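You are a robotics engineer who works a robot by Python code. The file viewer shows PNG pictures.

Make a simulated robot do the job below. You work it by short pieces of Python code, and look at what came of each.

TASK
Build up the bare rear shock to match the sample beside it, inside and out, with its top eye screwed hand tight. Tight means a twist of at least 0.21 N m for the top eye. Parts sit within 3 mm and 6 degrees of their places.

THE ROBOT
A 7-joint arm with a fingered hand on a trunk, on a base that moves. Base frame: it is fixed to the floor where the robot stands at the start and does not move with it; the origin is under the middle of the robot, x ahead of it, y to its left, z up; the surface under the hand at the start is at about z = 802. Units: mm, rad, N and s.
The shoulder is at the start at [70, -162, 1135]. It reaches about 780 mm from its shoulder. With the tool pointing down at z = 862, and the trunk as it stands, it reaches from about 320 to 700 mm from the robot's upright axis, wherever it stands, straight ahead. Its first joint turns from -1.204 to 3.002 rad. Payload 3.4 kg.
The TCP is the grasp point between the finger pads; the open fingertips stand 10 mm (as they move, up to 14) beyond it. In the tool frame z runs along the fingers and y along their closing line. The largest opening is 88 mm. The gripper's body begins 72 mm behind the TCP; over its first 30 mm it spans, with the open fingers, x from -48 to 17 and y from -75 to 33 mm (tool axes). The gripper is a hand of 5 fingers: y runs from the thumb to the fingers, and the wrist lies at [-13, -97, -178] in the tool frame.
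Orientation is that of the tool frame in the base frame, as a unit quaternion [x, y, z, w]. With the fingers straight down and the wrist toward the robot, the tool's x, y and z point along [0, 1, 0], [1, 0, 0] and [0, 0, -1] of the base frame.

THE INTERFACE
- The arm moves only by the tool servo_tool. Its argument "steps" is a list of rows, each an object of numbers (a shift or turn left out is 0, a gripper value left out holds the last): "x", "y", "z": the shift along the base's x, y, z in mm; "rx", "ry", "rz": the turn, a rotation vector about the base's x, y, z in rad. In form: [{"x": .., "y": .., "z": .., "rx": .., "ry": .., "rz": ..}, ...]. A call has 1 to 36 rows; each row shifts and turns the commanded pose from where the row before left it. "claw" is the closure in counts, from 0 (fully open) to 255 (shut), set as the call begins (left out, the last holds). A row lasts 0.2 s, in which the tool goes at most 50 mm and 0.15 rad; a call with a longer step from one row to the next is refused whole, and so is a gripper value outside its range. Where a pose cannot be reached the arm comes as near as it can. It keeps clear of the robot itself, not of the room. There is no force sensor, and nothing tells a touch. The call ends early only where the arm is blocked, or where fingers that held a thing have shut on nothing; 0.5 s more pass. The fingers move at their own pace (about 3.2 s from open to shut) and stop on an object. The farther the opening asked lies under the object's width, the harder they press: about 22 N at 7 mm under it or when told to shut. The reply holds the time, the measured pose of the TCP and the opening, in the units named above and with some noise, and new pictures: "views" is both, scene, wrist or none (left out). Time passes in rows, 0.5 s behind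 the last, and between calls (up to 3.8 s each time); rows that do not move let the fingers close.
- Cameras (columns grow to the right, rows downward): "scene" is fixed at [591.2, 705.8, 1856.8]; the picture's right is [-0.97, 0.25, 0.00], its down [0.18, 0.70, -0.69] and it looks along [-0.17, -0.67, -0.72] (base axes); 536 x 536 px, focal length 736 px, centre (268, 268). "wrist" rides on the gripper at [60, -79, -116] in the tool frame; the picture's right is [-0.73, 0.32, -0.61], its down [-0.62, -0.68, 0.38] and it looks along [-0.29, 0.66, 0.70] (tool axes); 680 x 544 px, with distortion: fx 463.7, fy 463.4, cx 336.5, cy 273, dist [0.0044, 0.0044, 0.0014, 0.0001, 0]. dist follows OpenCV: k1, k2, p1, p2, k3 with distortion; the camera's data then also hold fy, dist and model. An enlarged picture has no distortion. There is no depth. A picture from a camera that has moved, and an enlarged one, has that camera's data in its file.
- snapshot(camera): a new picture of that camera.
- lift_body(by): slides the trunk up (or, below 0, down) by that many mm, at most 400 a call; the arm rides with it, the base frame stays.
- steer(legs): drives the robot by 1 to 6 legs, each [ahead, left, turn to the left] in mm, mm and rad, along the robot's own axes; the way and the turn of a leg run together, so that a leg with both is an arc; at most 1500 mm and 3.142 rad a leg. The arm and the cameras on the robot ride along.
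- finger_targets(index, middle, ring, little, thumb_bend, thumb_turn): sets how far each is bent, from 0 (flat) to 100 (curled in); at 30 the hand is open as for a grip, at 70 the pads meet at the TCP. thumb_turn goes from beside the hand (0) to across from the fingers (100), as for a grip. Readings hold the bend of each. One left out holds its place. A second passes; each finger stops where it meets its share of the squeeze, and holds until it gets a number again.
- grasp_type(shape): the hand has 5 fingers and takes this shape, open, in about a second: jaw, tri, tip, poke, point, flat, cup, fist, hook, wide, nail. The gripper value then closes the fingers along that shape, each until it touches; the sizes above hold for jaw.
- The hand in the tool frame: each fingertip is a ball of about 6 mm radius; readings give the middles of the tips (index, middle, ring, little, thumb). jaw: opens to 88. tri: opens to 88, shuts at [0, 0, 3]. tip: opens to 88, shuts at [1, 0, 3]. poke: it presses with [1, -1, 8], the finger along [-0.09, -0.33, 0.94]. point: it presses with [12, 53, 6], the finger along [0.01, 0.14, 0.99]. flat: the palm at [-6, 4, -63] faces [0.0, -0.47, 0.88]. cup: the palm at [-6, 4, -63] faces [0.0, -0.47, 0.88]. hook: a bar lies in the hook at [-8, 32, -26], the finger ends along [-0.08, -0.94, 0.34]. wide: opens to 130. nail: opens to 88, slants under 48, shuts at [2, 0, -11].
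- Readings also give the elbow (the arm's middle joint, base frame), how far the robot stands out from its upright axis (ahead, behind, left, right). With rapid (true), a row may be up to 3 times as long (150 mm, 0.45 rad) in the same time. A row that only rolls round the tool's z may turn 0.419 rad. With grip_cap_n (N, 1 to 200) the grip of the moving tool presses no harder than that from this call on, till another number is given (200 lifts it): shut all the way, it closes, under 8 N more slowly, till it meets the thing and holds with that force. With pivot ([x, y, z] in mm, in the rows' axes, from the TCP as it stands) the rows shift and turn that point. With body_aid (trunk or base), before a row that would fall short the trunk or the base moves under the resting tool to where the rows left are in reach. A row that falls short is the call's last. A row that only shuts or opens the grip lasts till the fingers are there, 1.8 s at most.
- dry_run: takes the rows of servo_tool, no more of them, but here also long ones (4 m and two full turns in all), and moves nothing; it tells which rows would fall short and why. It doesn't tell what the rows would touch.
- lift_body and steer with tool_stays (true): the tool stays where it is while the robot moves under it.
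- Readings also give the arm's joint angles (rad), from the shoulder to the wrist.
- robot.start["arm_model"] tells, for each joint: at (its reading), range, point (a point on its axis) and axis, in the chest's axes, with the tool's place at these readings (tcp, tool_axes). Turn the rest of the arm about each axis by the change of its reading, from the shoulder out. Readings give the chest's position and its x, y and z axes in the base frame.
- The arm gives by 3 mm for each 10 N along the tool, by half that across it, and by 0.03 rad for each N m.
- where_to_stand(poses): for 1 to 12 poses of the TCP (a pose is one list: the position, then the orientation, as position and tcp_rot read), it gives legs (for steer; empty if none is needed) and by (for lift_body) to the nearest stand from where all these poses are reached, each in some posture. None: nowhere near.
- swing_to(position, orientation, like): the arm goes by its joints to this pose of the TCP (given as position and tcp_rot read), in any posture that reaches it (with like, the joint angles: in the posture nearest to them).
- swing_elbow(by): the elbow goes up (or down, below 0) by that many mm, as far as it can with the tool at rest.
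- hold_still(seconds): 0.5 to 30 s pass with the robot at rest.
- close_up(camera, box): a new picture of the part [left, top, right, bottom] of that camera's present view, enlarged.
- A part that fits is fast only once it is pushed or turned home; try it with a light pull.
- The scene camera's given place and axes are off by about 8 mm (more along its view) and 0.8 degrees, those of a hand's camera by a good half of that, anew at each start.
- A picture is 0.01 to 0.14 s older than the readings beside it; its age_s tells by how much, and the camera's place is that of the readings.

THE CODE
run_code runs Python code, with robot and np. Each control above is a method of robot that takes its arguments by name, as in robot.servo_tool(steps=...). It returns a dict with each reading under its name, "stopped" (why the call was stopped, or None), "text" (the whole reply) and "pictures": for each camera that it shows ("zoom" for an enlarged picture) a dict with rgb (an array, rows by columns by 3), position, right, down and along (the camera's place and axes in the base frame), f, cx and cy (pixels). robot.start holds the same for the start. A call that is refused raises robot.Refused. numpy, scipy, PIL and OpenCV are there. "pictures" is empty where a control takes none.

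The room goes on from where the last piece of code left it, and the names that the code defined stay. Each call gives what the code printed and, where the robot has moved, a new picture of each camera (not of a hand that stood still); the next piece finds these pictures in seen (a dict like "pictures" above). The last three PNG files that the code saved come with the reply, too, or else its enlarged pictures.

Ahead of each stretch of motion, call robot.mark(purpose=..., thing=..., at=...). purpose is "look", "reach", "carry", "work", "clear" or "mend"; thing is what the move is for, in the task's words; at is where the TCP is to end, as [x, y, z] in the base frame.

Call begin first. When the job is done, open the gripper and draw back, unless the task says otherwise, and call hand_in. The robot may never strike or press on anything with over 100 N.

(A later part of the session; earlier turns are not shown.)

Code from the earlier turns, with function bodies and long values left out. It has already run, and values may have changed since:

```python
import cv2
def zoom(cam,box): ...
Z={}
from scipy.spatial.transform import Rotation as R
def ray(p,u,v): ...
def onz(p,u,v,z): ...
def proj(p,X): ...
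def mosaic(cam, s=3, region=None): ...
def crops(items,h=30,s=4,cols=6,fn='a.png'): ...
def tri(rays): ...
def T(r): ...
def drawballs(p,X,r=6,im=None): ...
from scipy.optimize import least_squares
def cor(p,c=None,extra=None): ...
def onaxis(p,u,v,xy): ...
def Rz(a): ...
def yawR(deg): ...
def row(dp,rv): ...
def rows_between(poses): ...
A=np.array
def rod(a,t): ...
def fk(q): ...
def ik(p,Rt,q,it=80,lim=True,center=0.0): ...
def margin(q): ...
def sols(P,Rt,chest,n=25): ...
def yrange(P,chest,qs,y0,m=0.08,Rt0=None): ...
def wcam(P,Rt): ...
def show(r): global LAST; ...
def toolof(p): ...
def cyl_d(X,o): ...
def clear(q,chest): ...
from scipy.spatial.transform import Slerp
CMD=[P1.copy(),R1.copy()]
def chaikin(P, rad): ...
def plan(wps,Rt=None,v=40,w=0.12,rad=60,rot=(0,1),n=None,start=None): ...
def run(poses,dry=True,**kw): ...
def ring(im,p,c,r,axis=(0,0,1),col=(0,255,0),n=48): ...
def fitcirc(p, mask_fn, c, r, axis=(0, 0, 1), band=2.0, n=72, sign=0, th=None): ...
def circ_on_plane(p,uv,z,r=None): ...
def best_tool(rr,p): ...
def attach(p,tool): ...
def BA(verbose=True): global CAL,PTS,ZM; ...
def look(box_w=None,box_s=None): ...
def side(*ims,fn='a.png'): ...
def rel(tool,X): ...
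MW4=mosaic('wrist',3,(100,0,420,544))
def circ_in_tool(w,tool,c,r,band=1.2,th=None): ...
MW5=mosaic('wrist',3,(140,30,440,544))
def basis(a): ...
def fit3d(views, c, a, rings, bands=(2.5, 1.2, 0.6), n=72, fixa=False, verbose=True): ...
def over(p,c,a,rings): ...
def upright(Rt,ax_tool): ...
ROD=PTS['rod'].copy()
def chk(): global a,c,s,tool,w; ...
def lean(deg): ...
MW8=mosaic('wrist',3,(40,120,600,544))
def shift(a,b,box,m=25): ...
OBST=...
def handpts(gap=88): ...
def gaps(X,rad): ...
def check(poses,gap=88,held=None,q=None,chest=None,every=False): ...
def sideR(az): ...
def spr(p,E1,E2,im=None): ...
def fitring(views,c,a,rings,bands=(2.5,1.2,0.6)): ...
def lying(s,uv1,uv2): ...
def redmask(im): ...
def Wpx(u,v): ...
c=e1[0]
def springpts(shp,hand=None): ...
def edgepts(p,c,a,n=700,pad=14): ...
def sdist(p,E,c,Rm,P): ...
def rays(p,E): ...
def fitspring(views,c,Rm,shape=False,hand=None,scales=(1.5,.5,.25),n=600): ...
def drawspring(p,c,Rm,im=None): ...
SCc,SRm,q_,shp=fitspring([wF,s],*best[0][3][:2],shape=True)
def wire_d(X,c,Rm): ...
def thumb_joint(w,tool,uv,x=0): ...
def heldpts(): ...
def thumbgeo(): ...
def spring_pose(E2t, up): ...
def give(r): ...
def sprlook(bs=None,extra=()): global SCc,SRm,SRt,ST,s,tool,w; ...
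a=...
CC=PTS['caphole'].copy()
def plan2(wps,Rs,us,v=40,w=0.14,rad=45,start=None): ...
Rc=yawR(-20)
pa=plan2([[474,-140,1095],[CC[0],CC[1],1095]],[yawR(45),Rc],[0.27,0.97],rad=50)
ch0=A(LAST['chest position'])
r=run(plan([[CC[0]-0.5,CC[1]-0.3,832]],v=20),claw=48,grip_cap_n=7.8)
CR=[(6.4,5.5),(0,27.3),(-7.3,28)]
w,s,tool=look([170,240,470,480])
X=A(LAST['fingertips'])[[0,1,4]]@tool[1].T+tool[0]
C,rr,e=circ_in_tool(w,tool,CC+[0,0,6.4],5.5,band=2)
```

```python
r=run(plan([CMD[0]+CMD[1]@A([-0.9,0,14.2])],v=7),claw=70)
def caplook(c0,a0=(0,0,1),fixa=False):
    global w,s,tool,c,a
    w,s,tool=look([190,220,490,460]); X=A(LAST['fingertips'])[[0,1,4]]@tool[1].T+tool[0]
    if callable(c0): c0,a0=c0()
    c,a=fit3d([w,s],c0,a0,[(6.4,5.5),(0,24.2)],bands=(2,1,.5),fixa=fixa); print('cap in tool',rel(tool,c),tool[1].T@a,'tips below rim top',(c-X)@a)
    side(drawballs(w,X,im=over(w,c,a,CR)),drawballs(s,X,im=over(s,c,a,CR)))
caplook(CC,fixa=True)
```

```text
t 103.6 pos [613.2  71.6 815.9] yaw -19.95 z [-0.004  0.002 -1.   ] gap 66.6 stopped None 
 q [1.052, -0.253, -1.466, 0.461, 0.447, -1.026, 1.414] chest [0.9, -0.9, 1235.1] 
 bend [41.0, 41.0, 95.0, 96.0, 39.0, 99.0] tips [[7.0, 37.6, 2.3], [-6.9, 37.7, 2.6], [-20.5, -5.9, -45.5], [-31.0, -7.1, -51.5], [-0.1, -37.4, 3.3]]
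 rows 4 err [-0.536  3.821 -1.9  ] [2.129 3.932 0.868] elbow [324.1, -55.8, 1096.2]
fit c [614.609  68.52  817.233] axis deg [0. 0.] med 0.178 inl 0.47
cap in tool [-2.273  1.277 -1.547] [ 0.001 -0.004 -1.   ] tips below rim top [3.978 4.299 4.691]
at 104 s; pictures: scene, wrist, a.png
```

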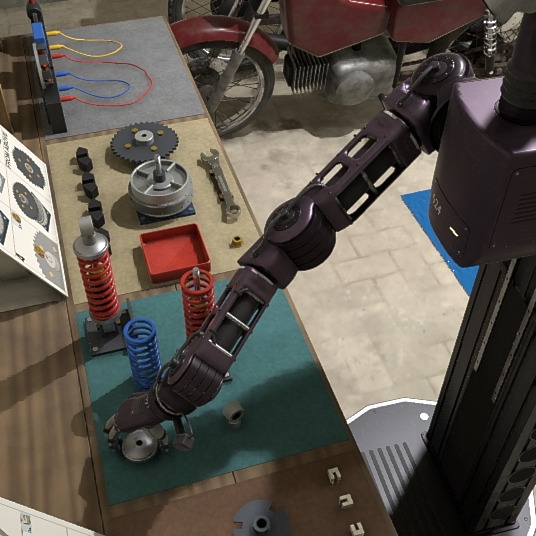

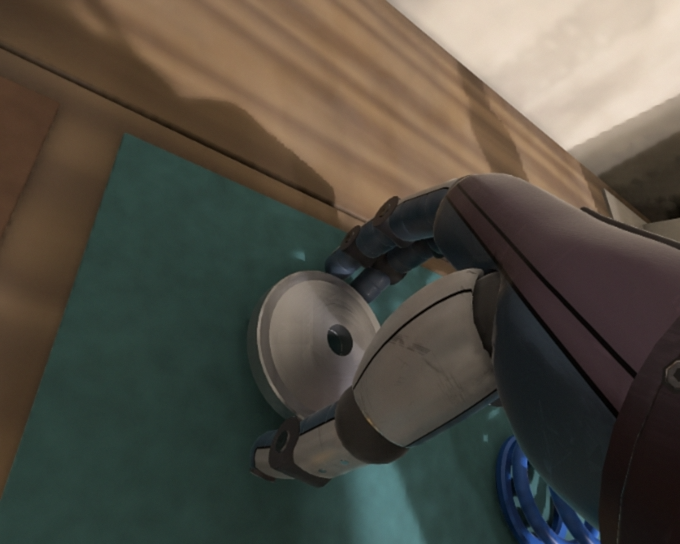

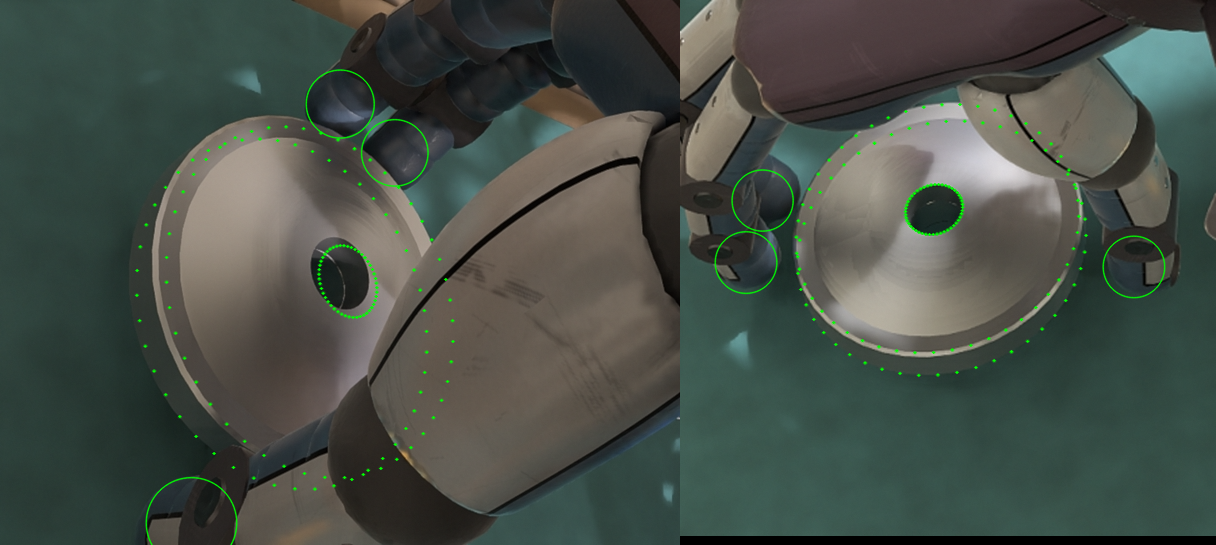

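```python
p=cor(Z['cap'])
for h,r0 in((6.4,5.5),(0,24.2),(0,27.3)):
    uv=fitcirc(p,lambda x:x,CC+[0,0,h],r0,band=0.5); print(circ_on_plane(p,uv,CC[2]+h))
def wonly(w,c0,a0,rings,fixa=False):
    c,a=fit3d([w],c0,a0,rings[:1],bands=(2.5,1),fixa=True,verbose=False)
    o=w['position']; c=o+(c+a*rings[0][0]-o)/np.linalg.norm(c+a*rings[0][0]-o)*np.linalg.norm(c0+a*rings[0][0]-o)-a*rings[0][0]
    return fit3d([w],c,a,rings,bands=(1.2,.6,.35),fixa=fixa)
CF=[(6.4,5.5),(0,24.0),(0,27.2)]
c,a=wonly(w,CC,A([0,0,1.]),CF); print(rel(tool,c),tool[1].T@a)
side(over(w,c,a,CF))
```

```text
(array([614.601,  68.937, 824.4  ]), np.float64(5.515097727140866), np.float64(0.03222560236965544))
(array([614.614,  68.709, 818.   ]), np.float64(23.909119710973663), np.float64(0.03599407035691904))
(array([614.583,  68.718, 818.   ]), np.float64(27.34669033788302), np.float64(0.0566265320486643))
fit c [616.027  69.502 816.415] axis deg [-1.334 -0.077] med 0.097 inl 0.66
[-0.868  2.279 -0.731] [-0.008 -0.025 -1.   ]
at 104 s; pictures: a.png
```

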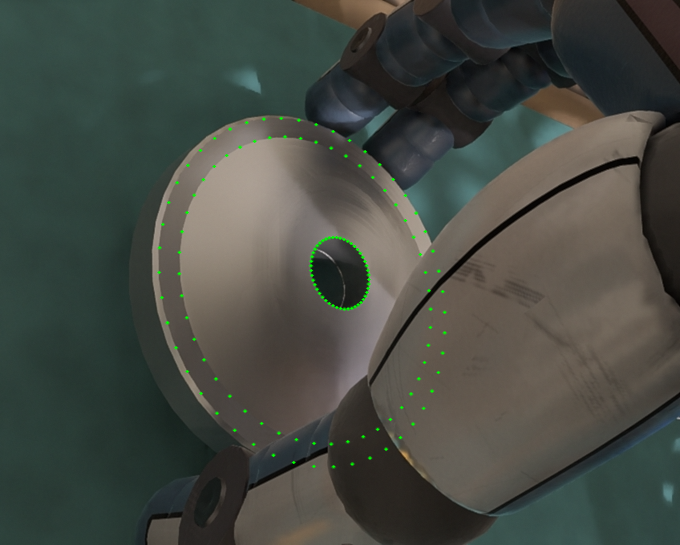

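```python
CF=[(6.2,5.5),(0,23.9),(0,27.3)]
r=run([tuple(CMD)]*3,dry=False,claw=122,grip_cap_n=7.8)
w,s,tool=look([190,220,490,460]); c,a=wonly(w,c-tool[1]@A([0,1.5,0]),A([0,0,1.]),CF); CT,CA=rel(tool,c),tool[1].T@a; print(CT,CA)
X=A(LAST['fingertips'])[[0,1,4]]@tool[1].T+tool[0]
side(drawballs(w,X,im=over(w,c,a,CF)),s['rgb'])
```

```text
t 105.2 pos [613.3  71.7 815.9] yaw -19.95 z [-0.004  0.002 -1.   ] gap 51.1 stopped None 
 q [1.052, -0.253, -1.466, 0.461, 0.447, -1.026, 1.415] chest [0.9, -0.8, 1235.1] 
 bend [46.0, 46.0, 99.0, 100.0, 48.0, 100.0] tips [[7.5, 31.9, 3.9], [-6.9, 32.2, 2.7], [-21.2, -5.6, -52.1], [-29.8, -5.6, -56.9], [0.4, -29.6, 3.1]]
 rows 3 err [-0.436  3.921 -1.9  ] [2.129 3.932 0.868] elbow [324.1, -55.8, 1096.2]
fit c [615.143  69.999 817.128] axis deg [-0.728 -0.341] med 0.068 inl 0.75
[-0.826  1.203 -1.429] [-0.008 -0.014 -1.   ]
at 105 s; pictures: scene, wrist, a.png
```

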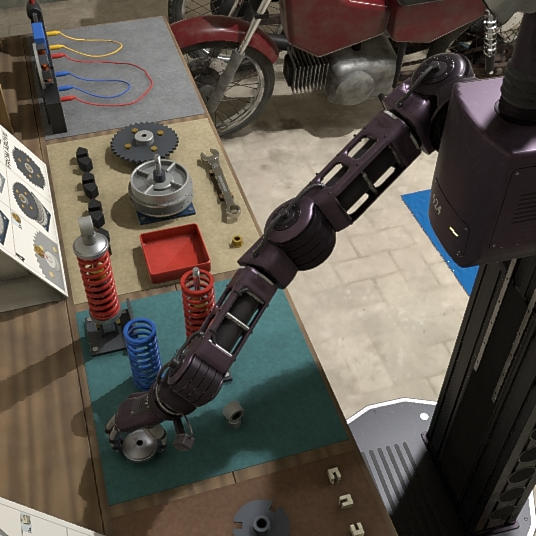

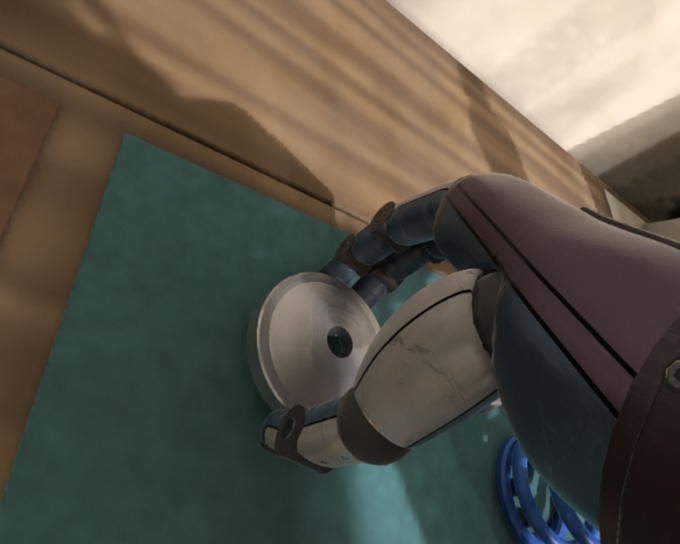

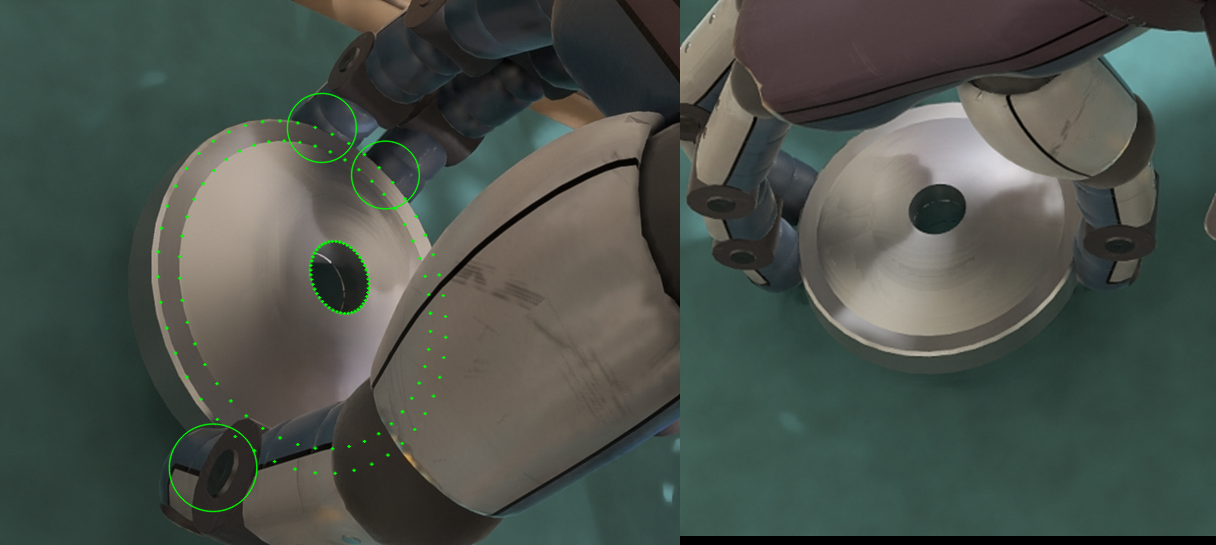

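```python
robot.mark(purpose='carry',thing='spring cap',at=[485.3,-68.7,1027])
def caplook():
    global w,s,tool,c,a,CT,CA
    w,s,tool=look([190,220,490,460]); c,a=wonly(w,tool[0]+tool[1]@CT,tool[1]@CA,CF); CT,CA=rel(tool,c),tool[1].T@a; print('cap in tool',CT,CA)
    side(over(w,c,a,CF),over(s,c,a,CF))
r=run(plan([CMD[0]+[0,0,18]],v=8))
caplook()
```

```text
t 106.3 pos [614.3  70.1 833.3] yaw -20.04 z [-0.003  0.    -1.   ] gap 51.1 stopped None 
 q [1.073, -0.192, -1.456, 0.609, 0.445, -1.117, 1.433] chest [1.1, -1.0, 1235.1] 
 bend [46.0, 46.0, 100.0, 100.0, 48.0, 100.0] tips [[7.5, 31.9, 3.9], [-6.9, 32.2, 2.7], [-21.2, -3.5, -55.4], [-30.9, -5.8, -59.6], [0.4, -29.6, 3.1]]
 rows 4 err [ 0.564  2.321 -2.5  ] [ 0.491  2.787 -0.77 ] elbow [334.2, -76.2, 1095.0]
fit c [615.721  68.756 834.288] axis deg [-0.461  0.4  ] med 0.064 inl 0.77
cap in tool [-0.843  1.281 -1.208] [ 0.005 -0.012 -1.   ]
at 106 s; pictures: scene, wrist, a.png
```

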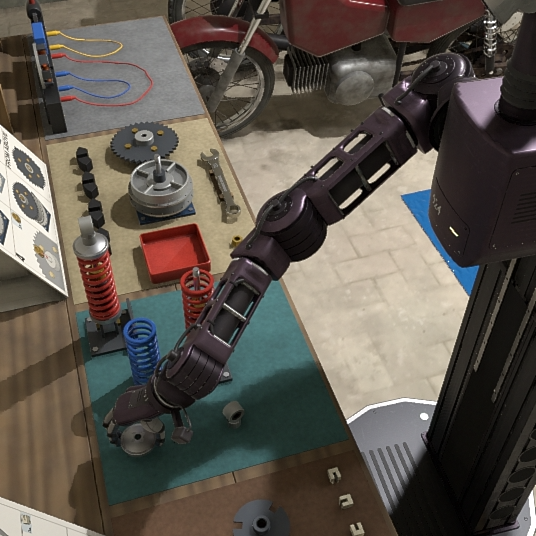

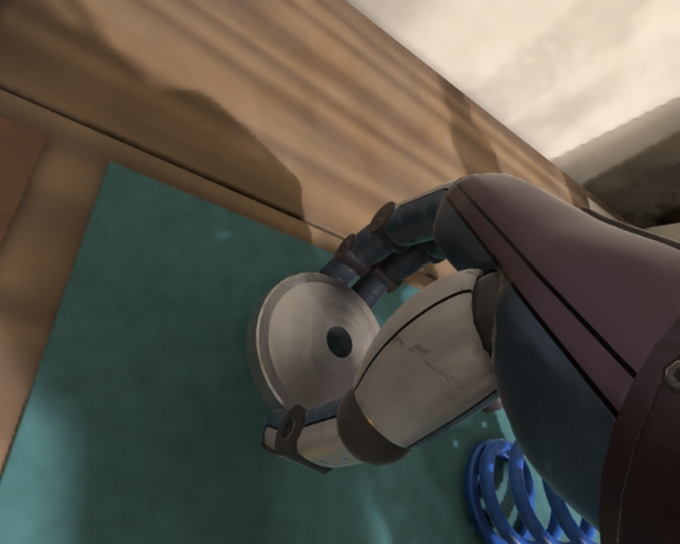

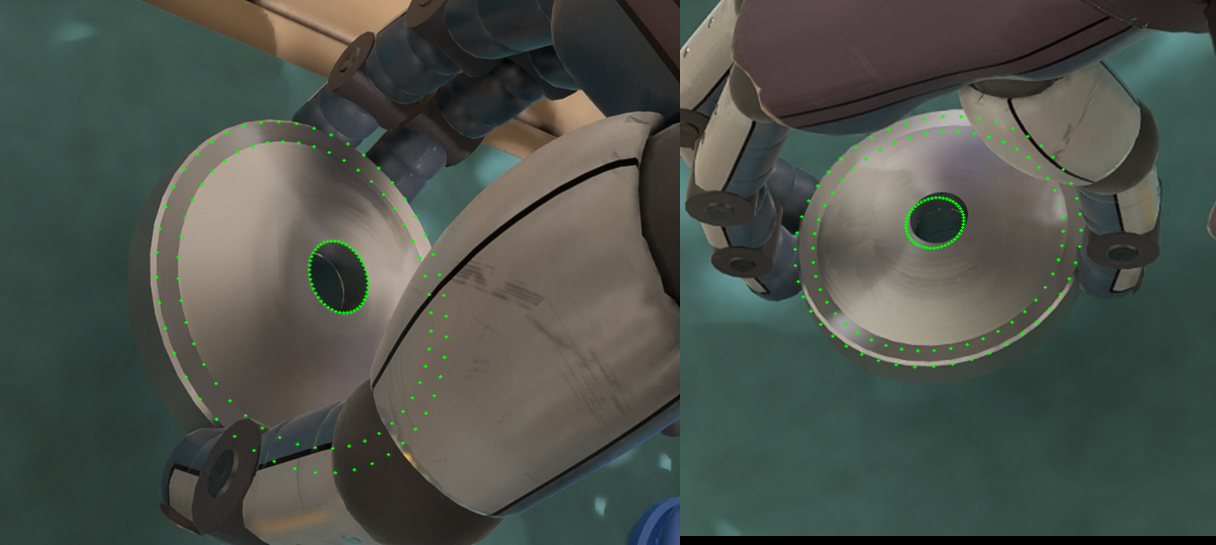

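```python
CT0,CA0=CT.copy(),CA.copy()
r=run(plan([CMD[0]+[0,0,58]],v=20))
caplook()
if np.linalg.norm(CT-CT0)<0.7 and np.linalg.norm(CA-CA0)<0.05:
    Rt=yawR(20); Pt=ROD+[0,0,16+7]-Rt@CT-[0.3,1.5,-0.8]
    ps=plan([[CMD[0][0],CMD[0][1],1088],[Pt[0],Pt[1],1088],Pt],Rt,v=20,w=0.1,rad=[80,17],rot=(0.35,0.95)); check(ps,gap=55)
    r=run(ps); caplook()
    im=over(w,c,a,CF); ims=over(s,c,a,CF)
    for p,i_ in((w,im),(s,ims)): ring(i_,p,ROD,4.2,col=(255,255,0)); drawspring(p,SCc,SRm,im=i_)
    side(im,ims); print('cap-rod',c-ROD)
```

```text
t 107.5 pos [615.4  69.8 891.1] yaw -19.95 z [ 0.  0. -1.] gap 51.1 stopped None 
 q [1.204, -0.087, -1.539, 0.874, 0.592, -1.281, 1.494] chest [1.1, -1.1, 1235.0] 
 bend [46.0, 46.0, 100.0, 100.0, 48.0, 100.0] tips [[7.5, 31.9, 3.9], [-6.9, 32.2, 2.7], [-21.2, -3.5, -55.4], [-30.9, -5.8, -59.6], [0.4, -29.6, 3.1]]
 rows 4 err [ 1.664  2.021 -2.7  ] [0.    0.    0.868] elbow [356.2, -107.6, 1125.3]
fit c [615.678  68.229 891.832] axis deg [-0.483  0.555] med 0.056 inl 0.79
cap in tool [-0.883  1.338 -1.138] [ 0.007 -0.013 -1.   ]
{'rod': (25, 20), 'blue': (65, 0), 'samp': (95, 20), 'eye': (109, 0), 'hub': (393, 0), 'tray': (282, 20), 'spring': (38, 20), 'table': (88, 0)} joint margin 0.16
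t 112.4 pos [ 483.3  -68.3 1069.3] yaw 19.79 z [-0.004 -0.002 -1.   ] gap 50.8 stopped None 
 q [1.88, 0.747, -1.904, 2.122, 1.094, -1.049, 1.203] chest [1.0, -0.7, 1234.4] 
 bend [46.0, 46.0, 100.0, 100.0, 48.0, 100.0] tips [[7.6, 31.7, 4.3], [-6.9, 32.2, 2.7], [-21.2, -3.5, -55.4], [-30.9, -5.8, -59.6], [0.2, -31.2, 3.9]]
 rows 21 err [-0.145  1.569 -1.237] [-2.13   3.933 -3.654] elbow [303.8, -352.4, 1300.2]
fit c [ 484.873  -69.261 1070.578] axis deg [-0.542  0.334] med 0.072 inl 0.73
cap in tool [-1.009  1.036 -1.308] [ 0.008 -0.012 -1.   ]
cap-rod [-0.431 -0.52  22.703]
at 112 s; pictures: scene, wrist, a.png
```

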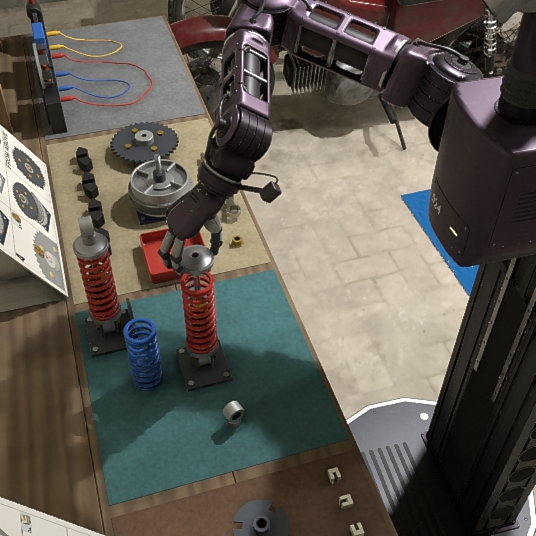

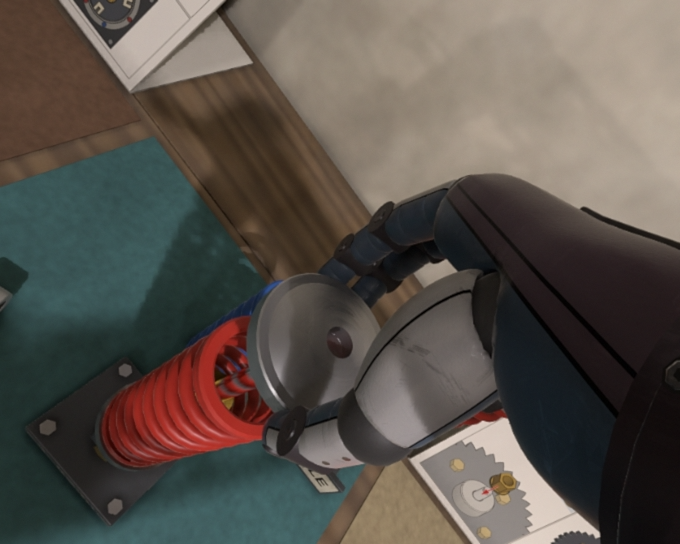

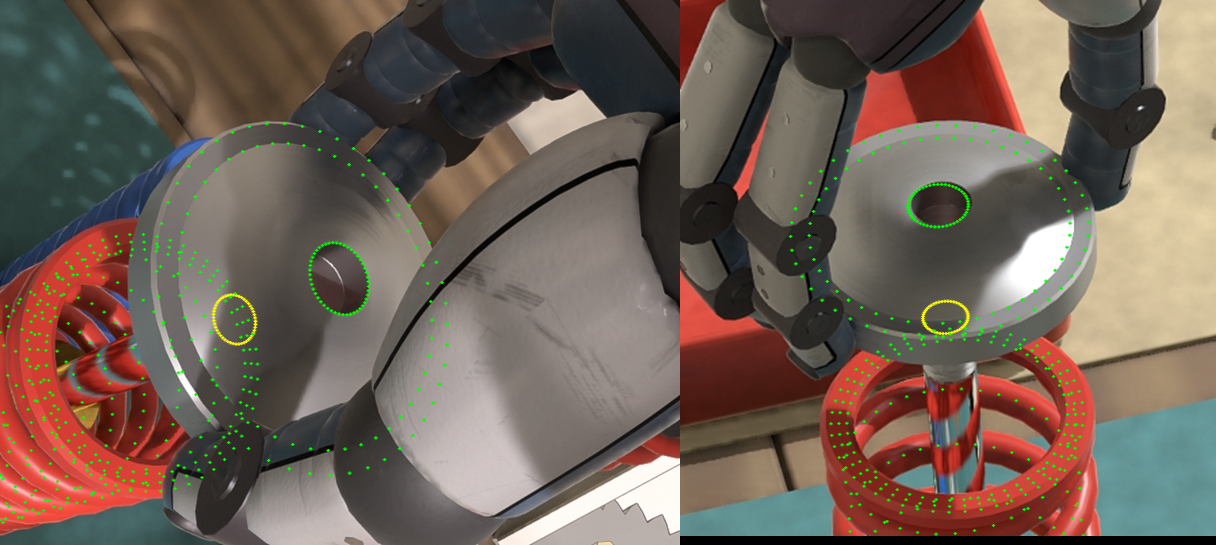

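```python
CT0=CT.copy()
r=run([(CMD[0]+[0.4,0,-z],CMD[1]) for z in(4,9,14,18,21,24)])
caplook(); print('cap-rod',c-ROD,c)
```

```text
t 113.9 pos [ 484.2  -67.2 1045.6] yaw 19.79 z [-0.004 -0.002 -1.   ] gap 51.2 stopped None 
 q [1.82, 0.744, -1.918, 2.121, 1.014, -1.033, 1.236] chest [1.4, -0.6, 1234.4] 
 bend [46.0, 46.0, 100.0, 100.0, 48.0, 100.0] tips [[7.2, 32.3, 4.7], [-6.9, 32.2, 2.7], [-21.2, -3.5, -55.4], [-30.9, -5.8, -59.6], [0.2, -31.2, 3.9]]
 rows 6 err [ 0.355  2.669 -0.937] [-2.13   3.933 -3.654] elbow [309.2, -352.5, 1287.9]
fit c [ 485.484  -68.308 1046.728] axis deg [-0.485  0.206] med 0.062 inl 0.74
cap in tool [-0.949  1.162 -1.257] [ 0.006 -0.011 -1.   ]
cap-rod [ 0.179  0.433 -1.147] [ 485.484  -68.308 1046.728]
at 114 s; pictures: scene, wrist, a.png
```

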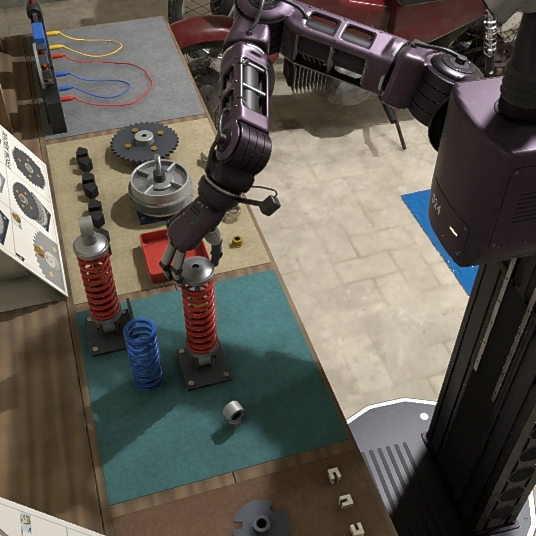

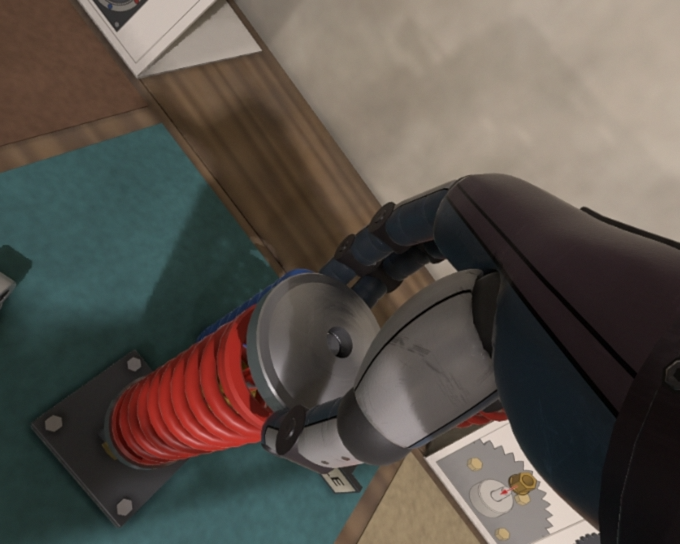

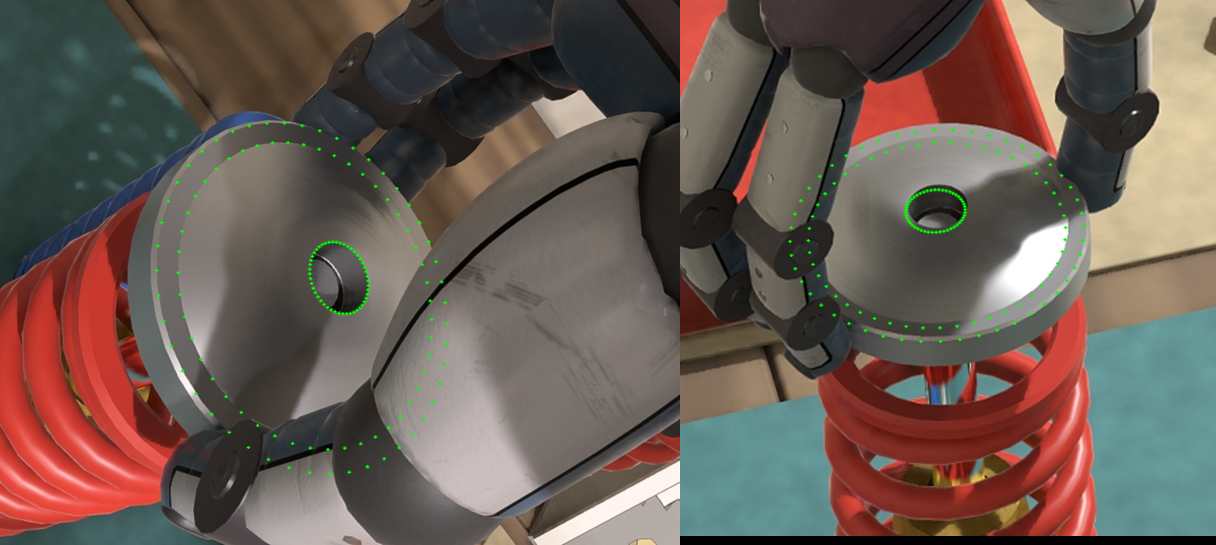

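```python
r=run([(CMD[0]+[-0.1,-0.1,-z],CMD[1]) for z in(2,4.5,7.5,10.5,13.5,16,18)])
caplook(); print('cap-rod',c-ROD,c)
cs,as_=fit3d([s],c,a,CF,bands=(1.5,.7,.4)); print(onaxis(s,*proj(s,cs)[0],ROD))
```

```text
t 115.6 pos [ 483.7  -69.7 1026.9] yaw 20.04 z [-0.004 -0.002 -1.   ] gap 50.7 stopped None 
 q [1.772, 0.745, -1.929, 2.115, 0.951, -1.019, 1.255] chest [1.1, -0.3, 1234.4] 
 bend [46.0, 46.0, 100.0, 100.0, 48.0, 99.0] tips [[7.2, 32.3, 4.7], [-6.9, 32.2, 2.7], [-21.2, -3.5, -55.4], [-30.9, -5.8, -59.6], [0.7, -29.9, 2.8]]
 rows 7 err [-0.045  0.269 -1.637] [-2.13   3.934  0.77 ] elbow [311.5, -351.8, 1274.7]
fit c [ 485.894  -69.028 1029.432] axis deg [-0.198 -0.271] med 0.085 inl 0.67
cap in tool [-0.377  1.323 -2.062] [-0.003 -0.008 -1.   ]
cap-rod [  0.59   -0.287 -18.443] [ 485.894  -69.028 1029.432]
fit c [ 485.037  -70.58  1028.568] axis deg [0.011 0.279] med 0.156 inl 0.49
(array([ 485.336,  -68.745, 1030.565]), np.float64(0.18845994986368447))
at 116 s; pictures: scene, wrist, a.png
```

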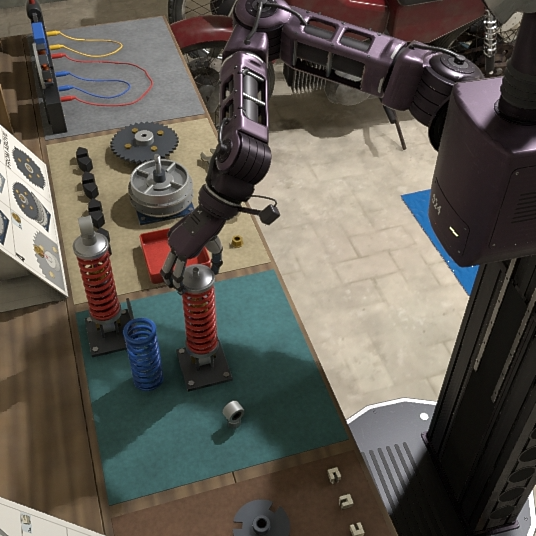

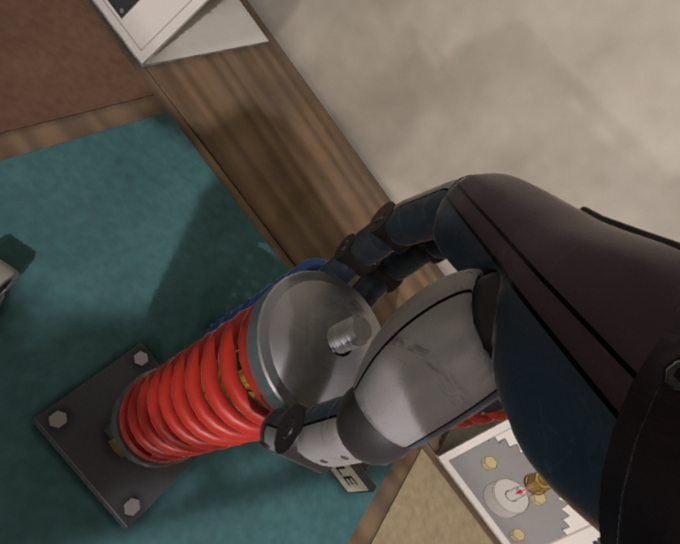

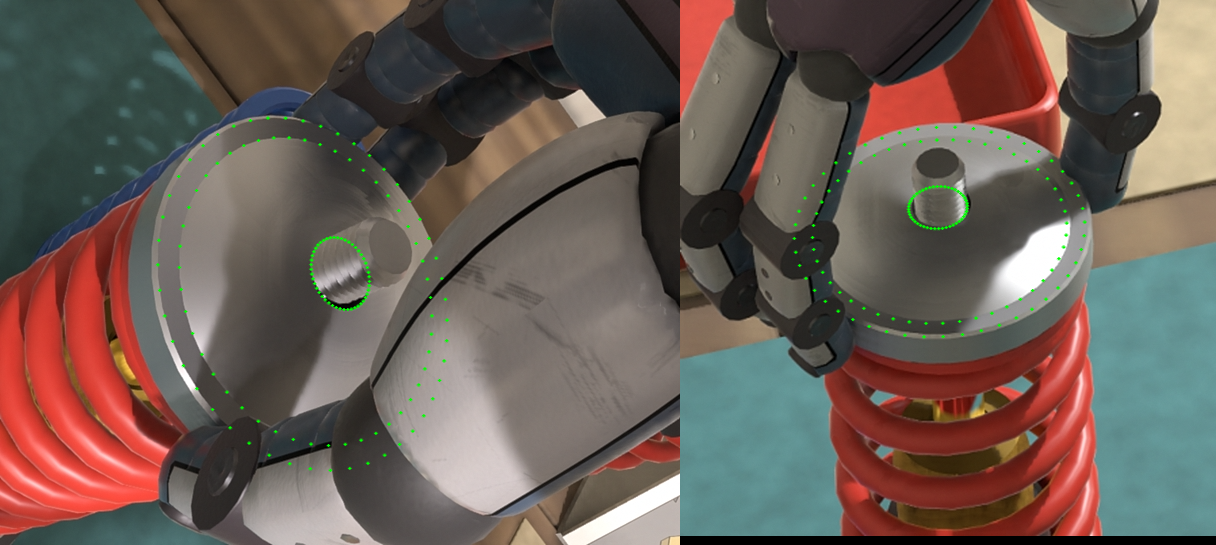

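```python
robot.mark(purpose='clear',thing='spring cap',at=(CMD[0]+[0,0,50]).tolist())
r=run([tuple(CMD)],dry=False,claw=62)
caplook(); cs,as_=fit3d([s],c,a,CF,bands=(1.5,.7,.4)); print('mine',onaxis(s,*proj(s,cs)[0],ROD))
cS,_=fit3d([cor(Z['samp']),cor(Z['wtop'])],[634.5,-179,1031],[0,0,1],[(0,23.9),(0,27.3)],fixa=True,bands=(1.5,.8,.4)); print('sample',cS)
def dirv(deg): return A([np.cos(np.radians(deg)),np.sin(np.radians(deg)),0])
EH=31.5; ERo=15.5; EW=10
def eyedraw(p,base,Re,im=None):
    im=p['rgb'].copy() if im is None else im; ax_,up=Re[:,0],Re[:,2]
    for h in(0,16): ring(im,p,base+up*h,11.5,up,col=(255,255,0))
    for sg in(1,-1):
        ring(im,p,base+up*EH+ax_*sg*(EW-0.7),ERo,ax_)
        if (p['position']-base)@ax_*sg>0: ring(im,p,base+up*EH+ax_*sg*EW,9.6,ax_,col=(255,0,255))
    return im
EY=A([459.5,55.5,ZM]); Re=Rz(np.radians(111))
c1,a1=fitring([cor(Z['eye']),cor(MW5)],EY+[0,0,EH]+10*dirv(111),dirv(111),[(0,9.6)])
ims=[]
for p in(cor(Z['eye']),cor(MW5),cor(MW4),cor(MW8)):
    u,v=proj(p,EY+[0,0,24])[0]; h=int(p['f']/np.linalg.norm(EY-p['position'])*36)
    im=eyedraw(p,EY,Re)[max(0,int(v-h)):int(v+h),max(0,int(u-h)):int(u+h)]; ims.append(cv2.resize(im,(460,460),interpolation=cv2.INTER_CUBIC))
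side(*ims,fn='b.png')
for y in(21,-69):
    ps=[tuple(CMD),(CMD[0]+[0,0,50],CMD[1]),(A([459.5,55.5,1050]),yawR(y)),(A([459.5,55.5,836]),yawR(y))]
    print(y,robot.dry_run(steps=rows_between(ps))['text'].split('\n')[0])
```

```text
t 116.9 pos [ 483.6  -70.2 1026.6] yaw 20.04 z [-0.004 -0.002 -1.   ] gap 68.9 stopped None 
 q [1.772, 0.745, -1.93, 2.115, 0.951, -1.019, 1.255] chest [1.0, -0.7, 1234.4] 
 bend [39.0, 39.0, 97.0, 98.0, 39.0, 99.0] tips [[8.2, 40.5, 3.1], [-6.8, 39.2, 2.4], [-20.5, -5.6, -48.6], [-31.0, -6.5, -53.4], [0.5, -40.3, 2.9]]
 rows 1 err [-0.145 -0.231 -1.937] [-2.13   3.934  0.77 ] elbow [311.5, -351.8, 1274.7]
fit c [ 486.409  -68.993 1028.741] axis deg [-0.637 -0.703] med 0.112 inl 0.60
cap in tool [-0.106  2.091 -1.677] [-0.007 -0.018 -1.   ]
fit c [ 487.881  -53.519 1046.17 ] axis deg [-4.836 -1.13 ] med 0.212 inl 0.41
mine (array([ 486.06 ,  -68.834, 1029.916]), np.float64(0.1885260076135796))
fit c [ 636.271 -180.502 1030.381] axis deg [0. 0.] med 0.130 inl 0.60
sample [ 636.271 -180.502 1030.381]
ring [456.286  65.373 835.328] [-0.343  0.939 -0.022] 0.056172974935036674
21 every row is in reach
-69 every row is in reach
at 117 s; pictures: scene, wrist, a.png, b.png
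```

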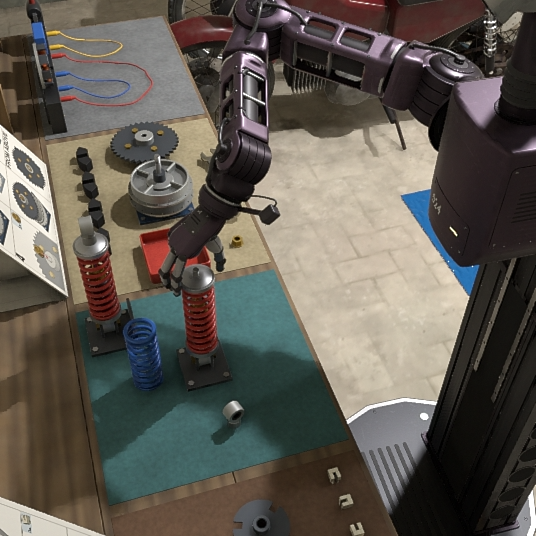

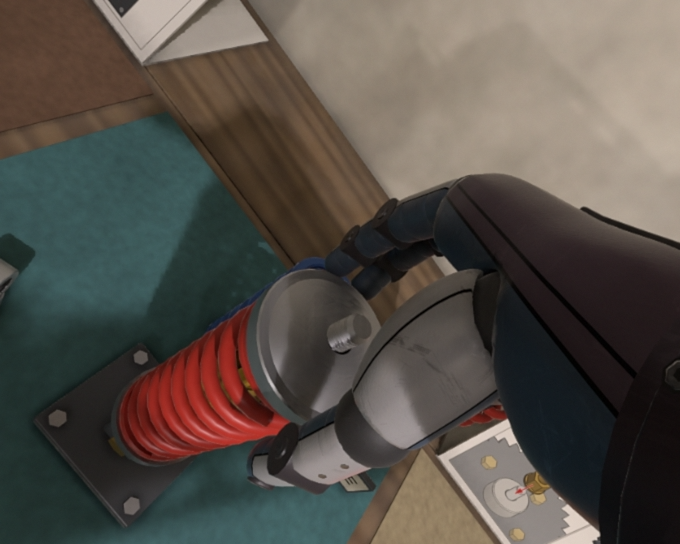

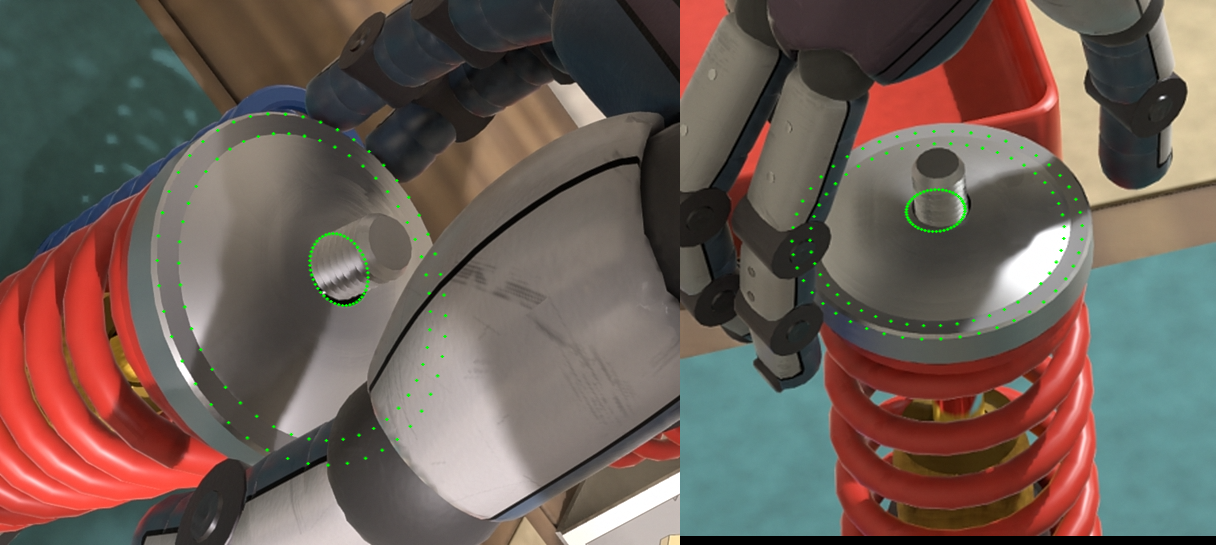

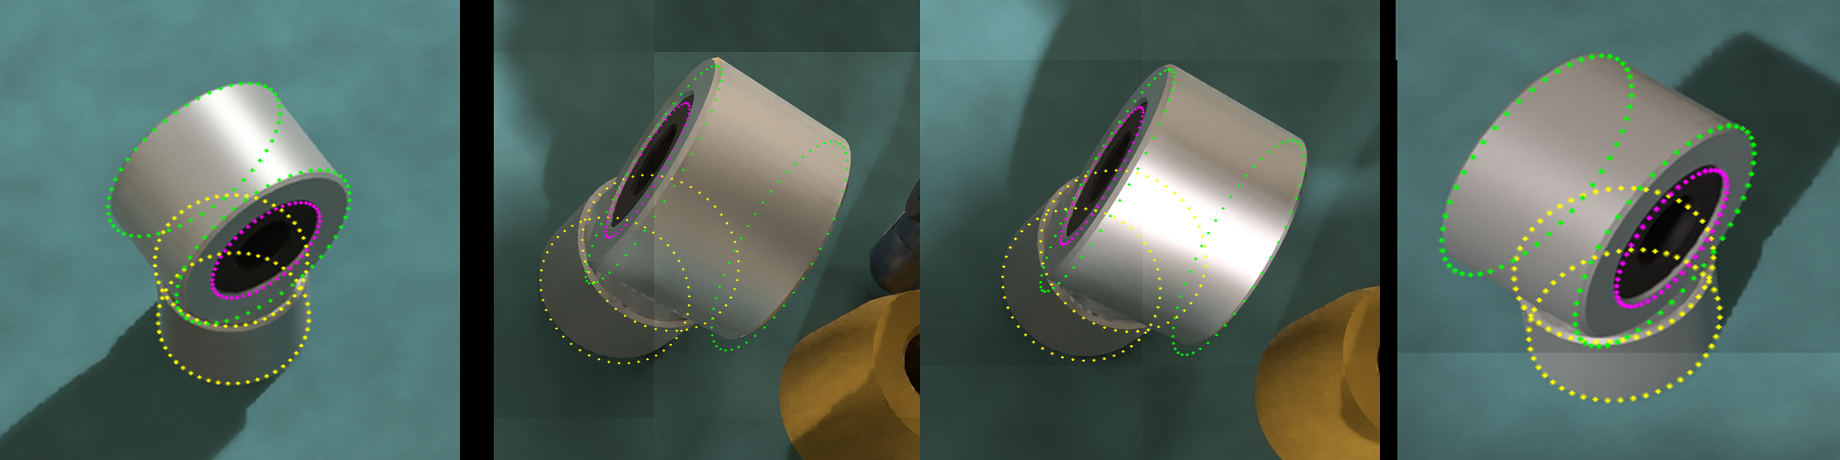

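```python
OBST['spring']=(ROD[:2],28,1037); EH=32.3; ERo=15.0
EY=A([459.6,55.7,ZM]); Re=Rz(np.radians(110.5)); Ry=yawR(-69.5)
robot.mark(purpose='reach',thing='top eye',at=[459.6,55.7,837.6])
ps=plan([CMD[0]+[0,0,62],[EY[0],EY[1],1060],[EY[0]-0.5,EY[1]-1.3,866]],Ry,v=40,w=0.14,rad=[35,60],rot=(0.1,0.85))
q=check(ps+[(EY+[0,0,35.5],Ry)],gap=69); print(q)
r=run(ps)
w,s,tool=look([140,260,440,500]); X=A(LAST['fingertips'])[[0,1,4]]@tool[1].T+tool[0]
side(drawballs(w,X,im=eyedraw(w,EY,Re)),drawballs(s,X,im=eyedraw(s,EY,Re))); print(rel(tool,EY+[0,0,EH]))
```

```text
{'rod': (25, 0), 'blue': (90, 17), 'samp': (91, 1), 'eye': (10, 17), 'hub': (381, 0), 'tray': (245, 17), 'spring': (3, 0), 'table': (25, 17)} joint margin 0.01
[ 1.485 -0.314 -2.391  1.173  1.543 -1.4    2.768]
t 120.8 pos [460.4  56.3 865.3] yaw -69.49 z [ 0.002  0.002 -1.   ] gap 68.9 stopped None 
 q [1.574, -0.309, -2.374, 1.251, 1.593, -1.41, 2.782] chest [0.9, -0.8, 1236.2] 
 bend [39.0, 40.0, 95.0, 97.0, 39.0, 99.0] tips [[8.2, 40.5, 3.1], [-6.8, 39.2, 2.4], [-20.8, -6.3, -47.0], [-31.5, -6.2, -52.1], [0.5, -40.3, 2.9]]
 rows 17 err [ 1.3  1.9 -0.7] [ 2.324 -1.612  0.126] elbow [353.4, -48.3, 1217.3]
[ 0.045 -0.195 31.516]
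at 121 s; pictures: scene, wrist, a.png
```

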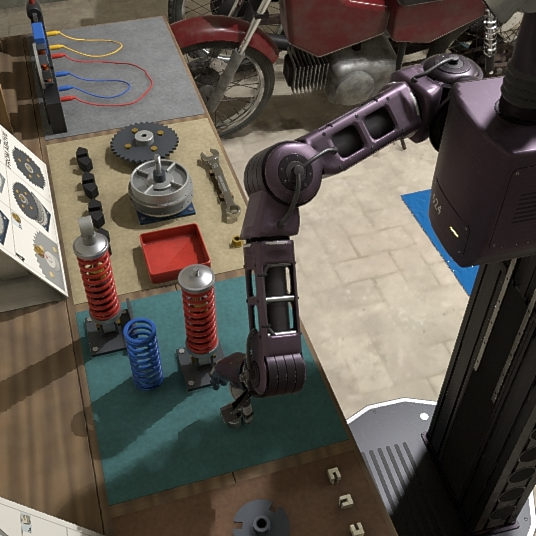

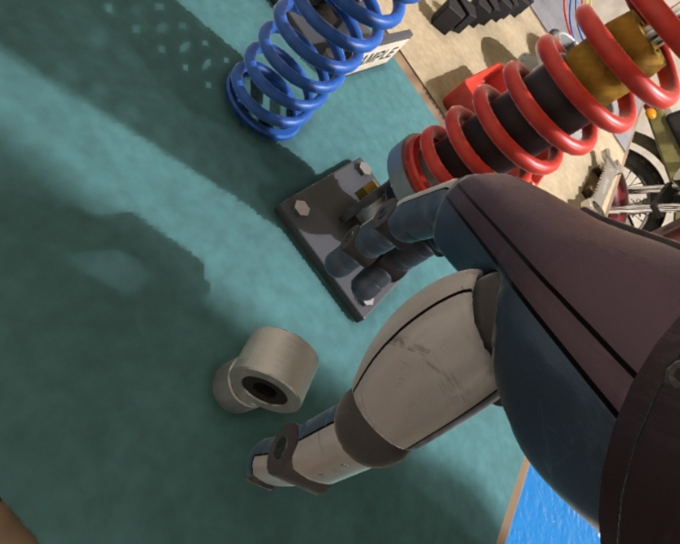

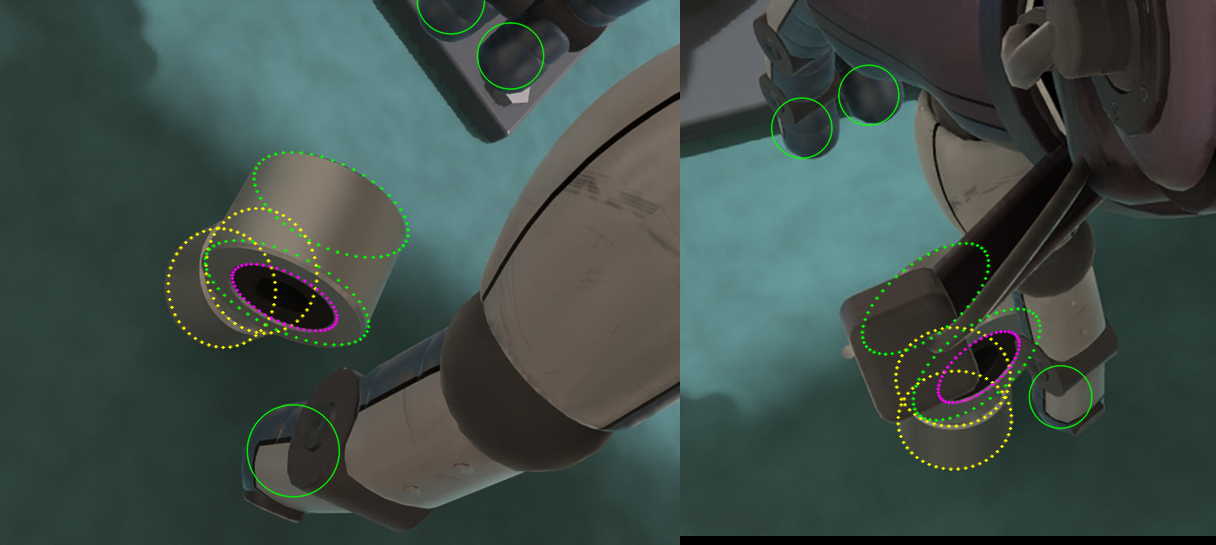

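```python
def eyemodel_pts(p,base,Re):
    o=(p['position']-base)@Re; t=np.linspace(0,2*np.pi,72,endpoint=False); P=[];Tn=[]
    def circ(c,u,v,r_): return c+r_*(np.cos(t)[:,None]*u+np.sin(t)[:,None]*v),-np.sin(t)[:,None]*u+np.cos(t)[:,None]*v
    ex,ey,ez=np.eye(3); sg=np.sign(o[0]); C=A([0,0,EH])
    for s_ in(1,-1):
        X,Tt=circ(C+ex*s_*9.3,ey,ez,ERo); front=((X-C)[:,1:]*(o-X)[:,1:]).sum(1)>0; m=~front if s_==sg else front
        if s_==sg: m&=X[:,2]>21
        P.append(X[m]);Tn.append(Tt[m])
    if abs(o[0])-EW>0.15*np.linalg.norm(o): X,Tt=circ(C+ex*sg*EW,ey,ez,9.5); P.append(X);Tn.append(Tt)
    d=(o-C)[1:]; D=np.linalg.norm(d); a0=np.arctan2(d[1],d[0])
    for s_ in(1,-1):
        an=a0+s_*np.arccos(ERo/D); X=C+ERo*A([0,np.cos(an),np.sin(an)])+np.outer(np.linspace(-8,8,12),ex); P.append(X);Tn.append(np.tile(ex,(12,1)))
    Q=[];Tq=[]
    X,Tt=circ(ez*0.3,ex,ey,11.5); m=(X[:,:2]*(o-X)[:,:2]).sum(1)>0; Q.append(X[m]);Tq.append(Tt[m])
    D=np.linalg.norm(o[:2]); a0=np.arctan2(o[1],o[0])
    for s_ in(1,-1):
        an=a0+s_*np.arccos(11.5/D); Q.append(11.5*A([np.cos(an),np.sin(an),0])+np.outer(np.linspace(1,13,12),ez));Tq.append(np.tile(ez,(12,1)))
    Q=np.vstack(Q);Tq=np.vstack(Tq); dd=o-Q; dd/=np.linalg.norm(dd,axis=1)[:,None]; Sx=Q[:,None]+dd[:,None]*np.linspace(1,70,70)[None,:,None]
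    hid=((np.abs(Sx[...,0])<EW+.5)&(np.hypot(Sx[...,1],Sx[...,2]-EH)<ERo+.5)).any(1)
    return np.vstack(P+[Q[~hid]]),np.vstack(Tn+[Tq[~hid]])
def handballs():
    tp=A(LAST['fingertips']); P=[]
    for i,xp in((0,12),(1,-7)):
        pip=A([xp,28+0.5*tp[i,1],-26]); P+=[(*q,8) for q in np.linspace(tp[i],pip,8)]+[(*q,9) for q in np.linspace(pip,[xp,28,-60],6)]
    j=A([0,-26+0.4*tp[4,1],-41]); P+=[(*q,rr) for q,rr in zip(np.linspace(tp[4],j,9),np.linspace(8,11,9))]+[(*q,15) for q in np.linspace(j+[0,3,-10],[0,-25,-72],4)]
    H=handpts(30); P=np.vstack([A(P),H[32:47],H[53:]]); return P[:,:3]@tool[1].T+tool[0],P[:,3]
def fiteye(views,base,Re,free=(0,1,2,3,4,5),bands=(2.5,1.5,.8,.5),wshift=False,hand=True):
    base=A(base,float); dw=np.zeros(3); HB=handballs() if hand else None
    G_=[cv2.GaussianBlur(np.sqrt(p['rgb'].astype(np.float32)+4),(0,0),0.9) for p in views]
    for band in bands:
        D=[]
        for p,g in zip(views,G_):
            b=base-(dw if 'tool' in p else 0); L,Tn=eyemodel_pts(p,b,Re); X=L@Re.T+b
            if hand:
                d=p['position']-X; Ln=np.linalg.norm(d,axis=1); d/=Ln[:,None]; V=HB[0][None]-X[:,None]; tt_=(V*d[:,None]).sum(-1)
                ok=~((np.linalg.norm(V-tt_[...,None]*d[:,None],axis=2)<HB[1])&(tt_>0)&(tt_<Ln[:,None]-60)).any(1); L,Tn,X=L[ok],Tn[ok],X[ok]
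            if len(L)<3: continue
            P=proj(p,X); tg=proj(p,X+0.01*Tn@Re.T)-P; nn=np.stack([-tg[:,1],tg[:,0]],1); nn/=np.linalg.norm(nn,axis=1)[:,None]
            sc=p['f']/np.linalg.norm(b-p['position']); off=np.linspace(-band,band,41)*sc
            Q=(P[:,None]+off[None,:,None]*nn[:,None]).astype(np.float32); val=cv2.remap(g,Q[...,0]-.5,Q[...,1]-.5,cv2.INTER_LINEAR)
            k=np.linalg.norm(np.gradient(val,axis=1),axis=2).argmax(1); D.append((p,L,Q[np.arange(len(L)),k],nn,sc))
        fr=list(free)
        def un(x):
            y=np.zeros(6); y[fr]=x[:len(fr)]; dR=R.from_rotvec(y[3:]/20).as_matrix(); return base+y[:3],dR@Re,(x[len(fr):] if wshift else np.zeros(3))
        def res(x):
            b,R_,d_=un(x); return np.concatenate([((proj(p,L@R_.T+b-(d_ if 'tool' in p else 0))-Q)*nn).sum(1)/sc for p,L,Q,nn,sc in D]+[np.tile(d_*0.03,60)])
        so=least_squares(res,np.r_[np.zeros(len(fr)),dw] if wshift else np.zeros(len(fr)),loss='cauchy',f_scale=max(.1,band/6)); base,Re,dw=un(so.x)
    print('eye base',base,'tilt',np.degrees(Re[:2,2]),'az %.1f'%np.degrees(np.arctan2(Re[1,0],Re[0,0])),'dw',dw,'inl %.2f n %d'%(np.mean(np.abs(so.fun[:-180])<.2),len(so.fun)-180))
    return base,Re,dw
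b,R_,_=fiteye([w],EY,Re,free=(0,1,5)); d=rel(tool,b+[0,0,EH]); print(d)
r=run(plan([CMD[0]+CMD[1]@(d-[-0.2,0,3.2])],n=6),claw=166)
w,s,tool=look([190,250,440,450]); X=A(LAST['fingertips'])[[0,1,4]]@tool[1].T+tool[0]
b,R_,_=fiteye([w],EY,Re,free=(0,1,5)); print(rel(tool,b+[0,0,EH]))
side(drawballs(w,X,im=eyedraw(w,b,R_)),drawballs(s,X,im=eyedraw(s,EY,Re)))
```

```text
eye base [459.898  56.251 802.058] tilt [0. 0.] az 110.6 dw [0. 0. 0.] inl 0.62 n 204
[ 0.517 -0.606 31.518]
t 122.3 pos [460.   57.  836.3] yaw -69.49 z [ 0.002  0.002 -1.   ] gap 30.5 stopped None 
 q [1.48, -0.33, -2.407, 1.152, 1.555, -1.389, 2.763] chest [0.9, -0.7, 1236.2] 
 bend [56.0, 56.0, 95.0, 96.0, 56.0, 100.0] tips [[7.7, 20.9, 3.3], [-7.3, 21.7, 2.5], [-21.3, -5.3, -45.8], [-31.5, -6.2, -52.1], [0.2, -22.2, 1.9]]
 rows 6 err [ 0.441  1.781 -1.382] [ 2.324 -1.612  0.126] elbow [353.4, -42.6, 1190.0]
eye base [459.746  56.149 802.058] tilt [0. 0.] az 110.6 dw [0. 0. 0.] inl 0.68 n 134
[-0.394  0.696  1.722]
at 122 s; pictures: scene, wrist, a.png
```

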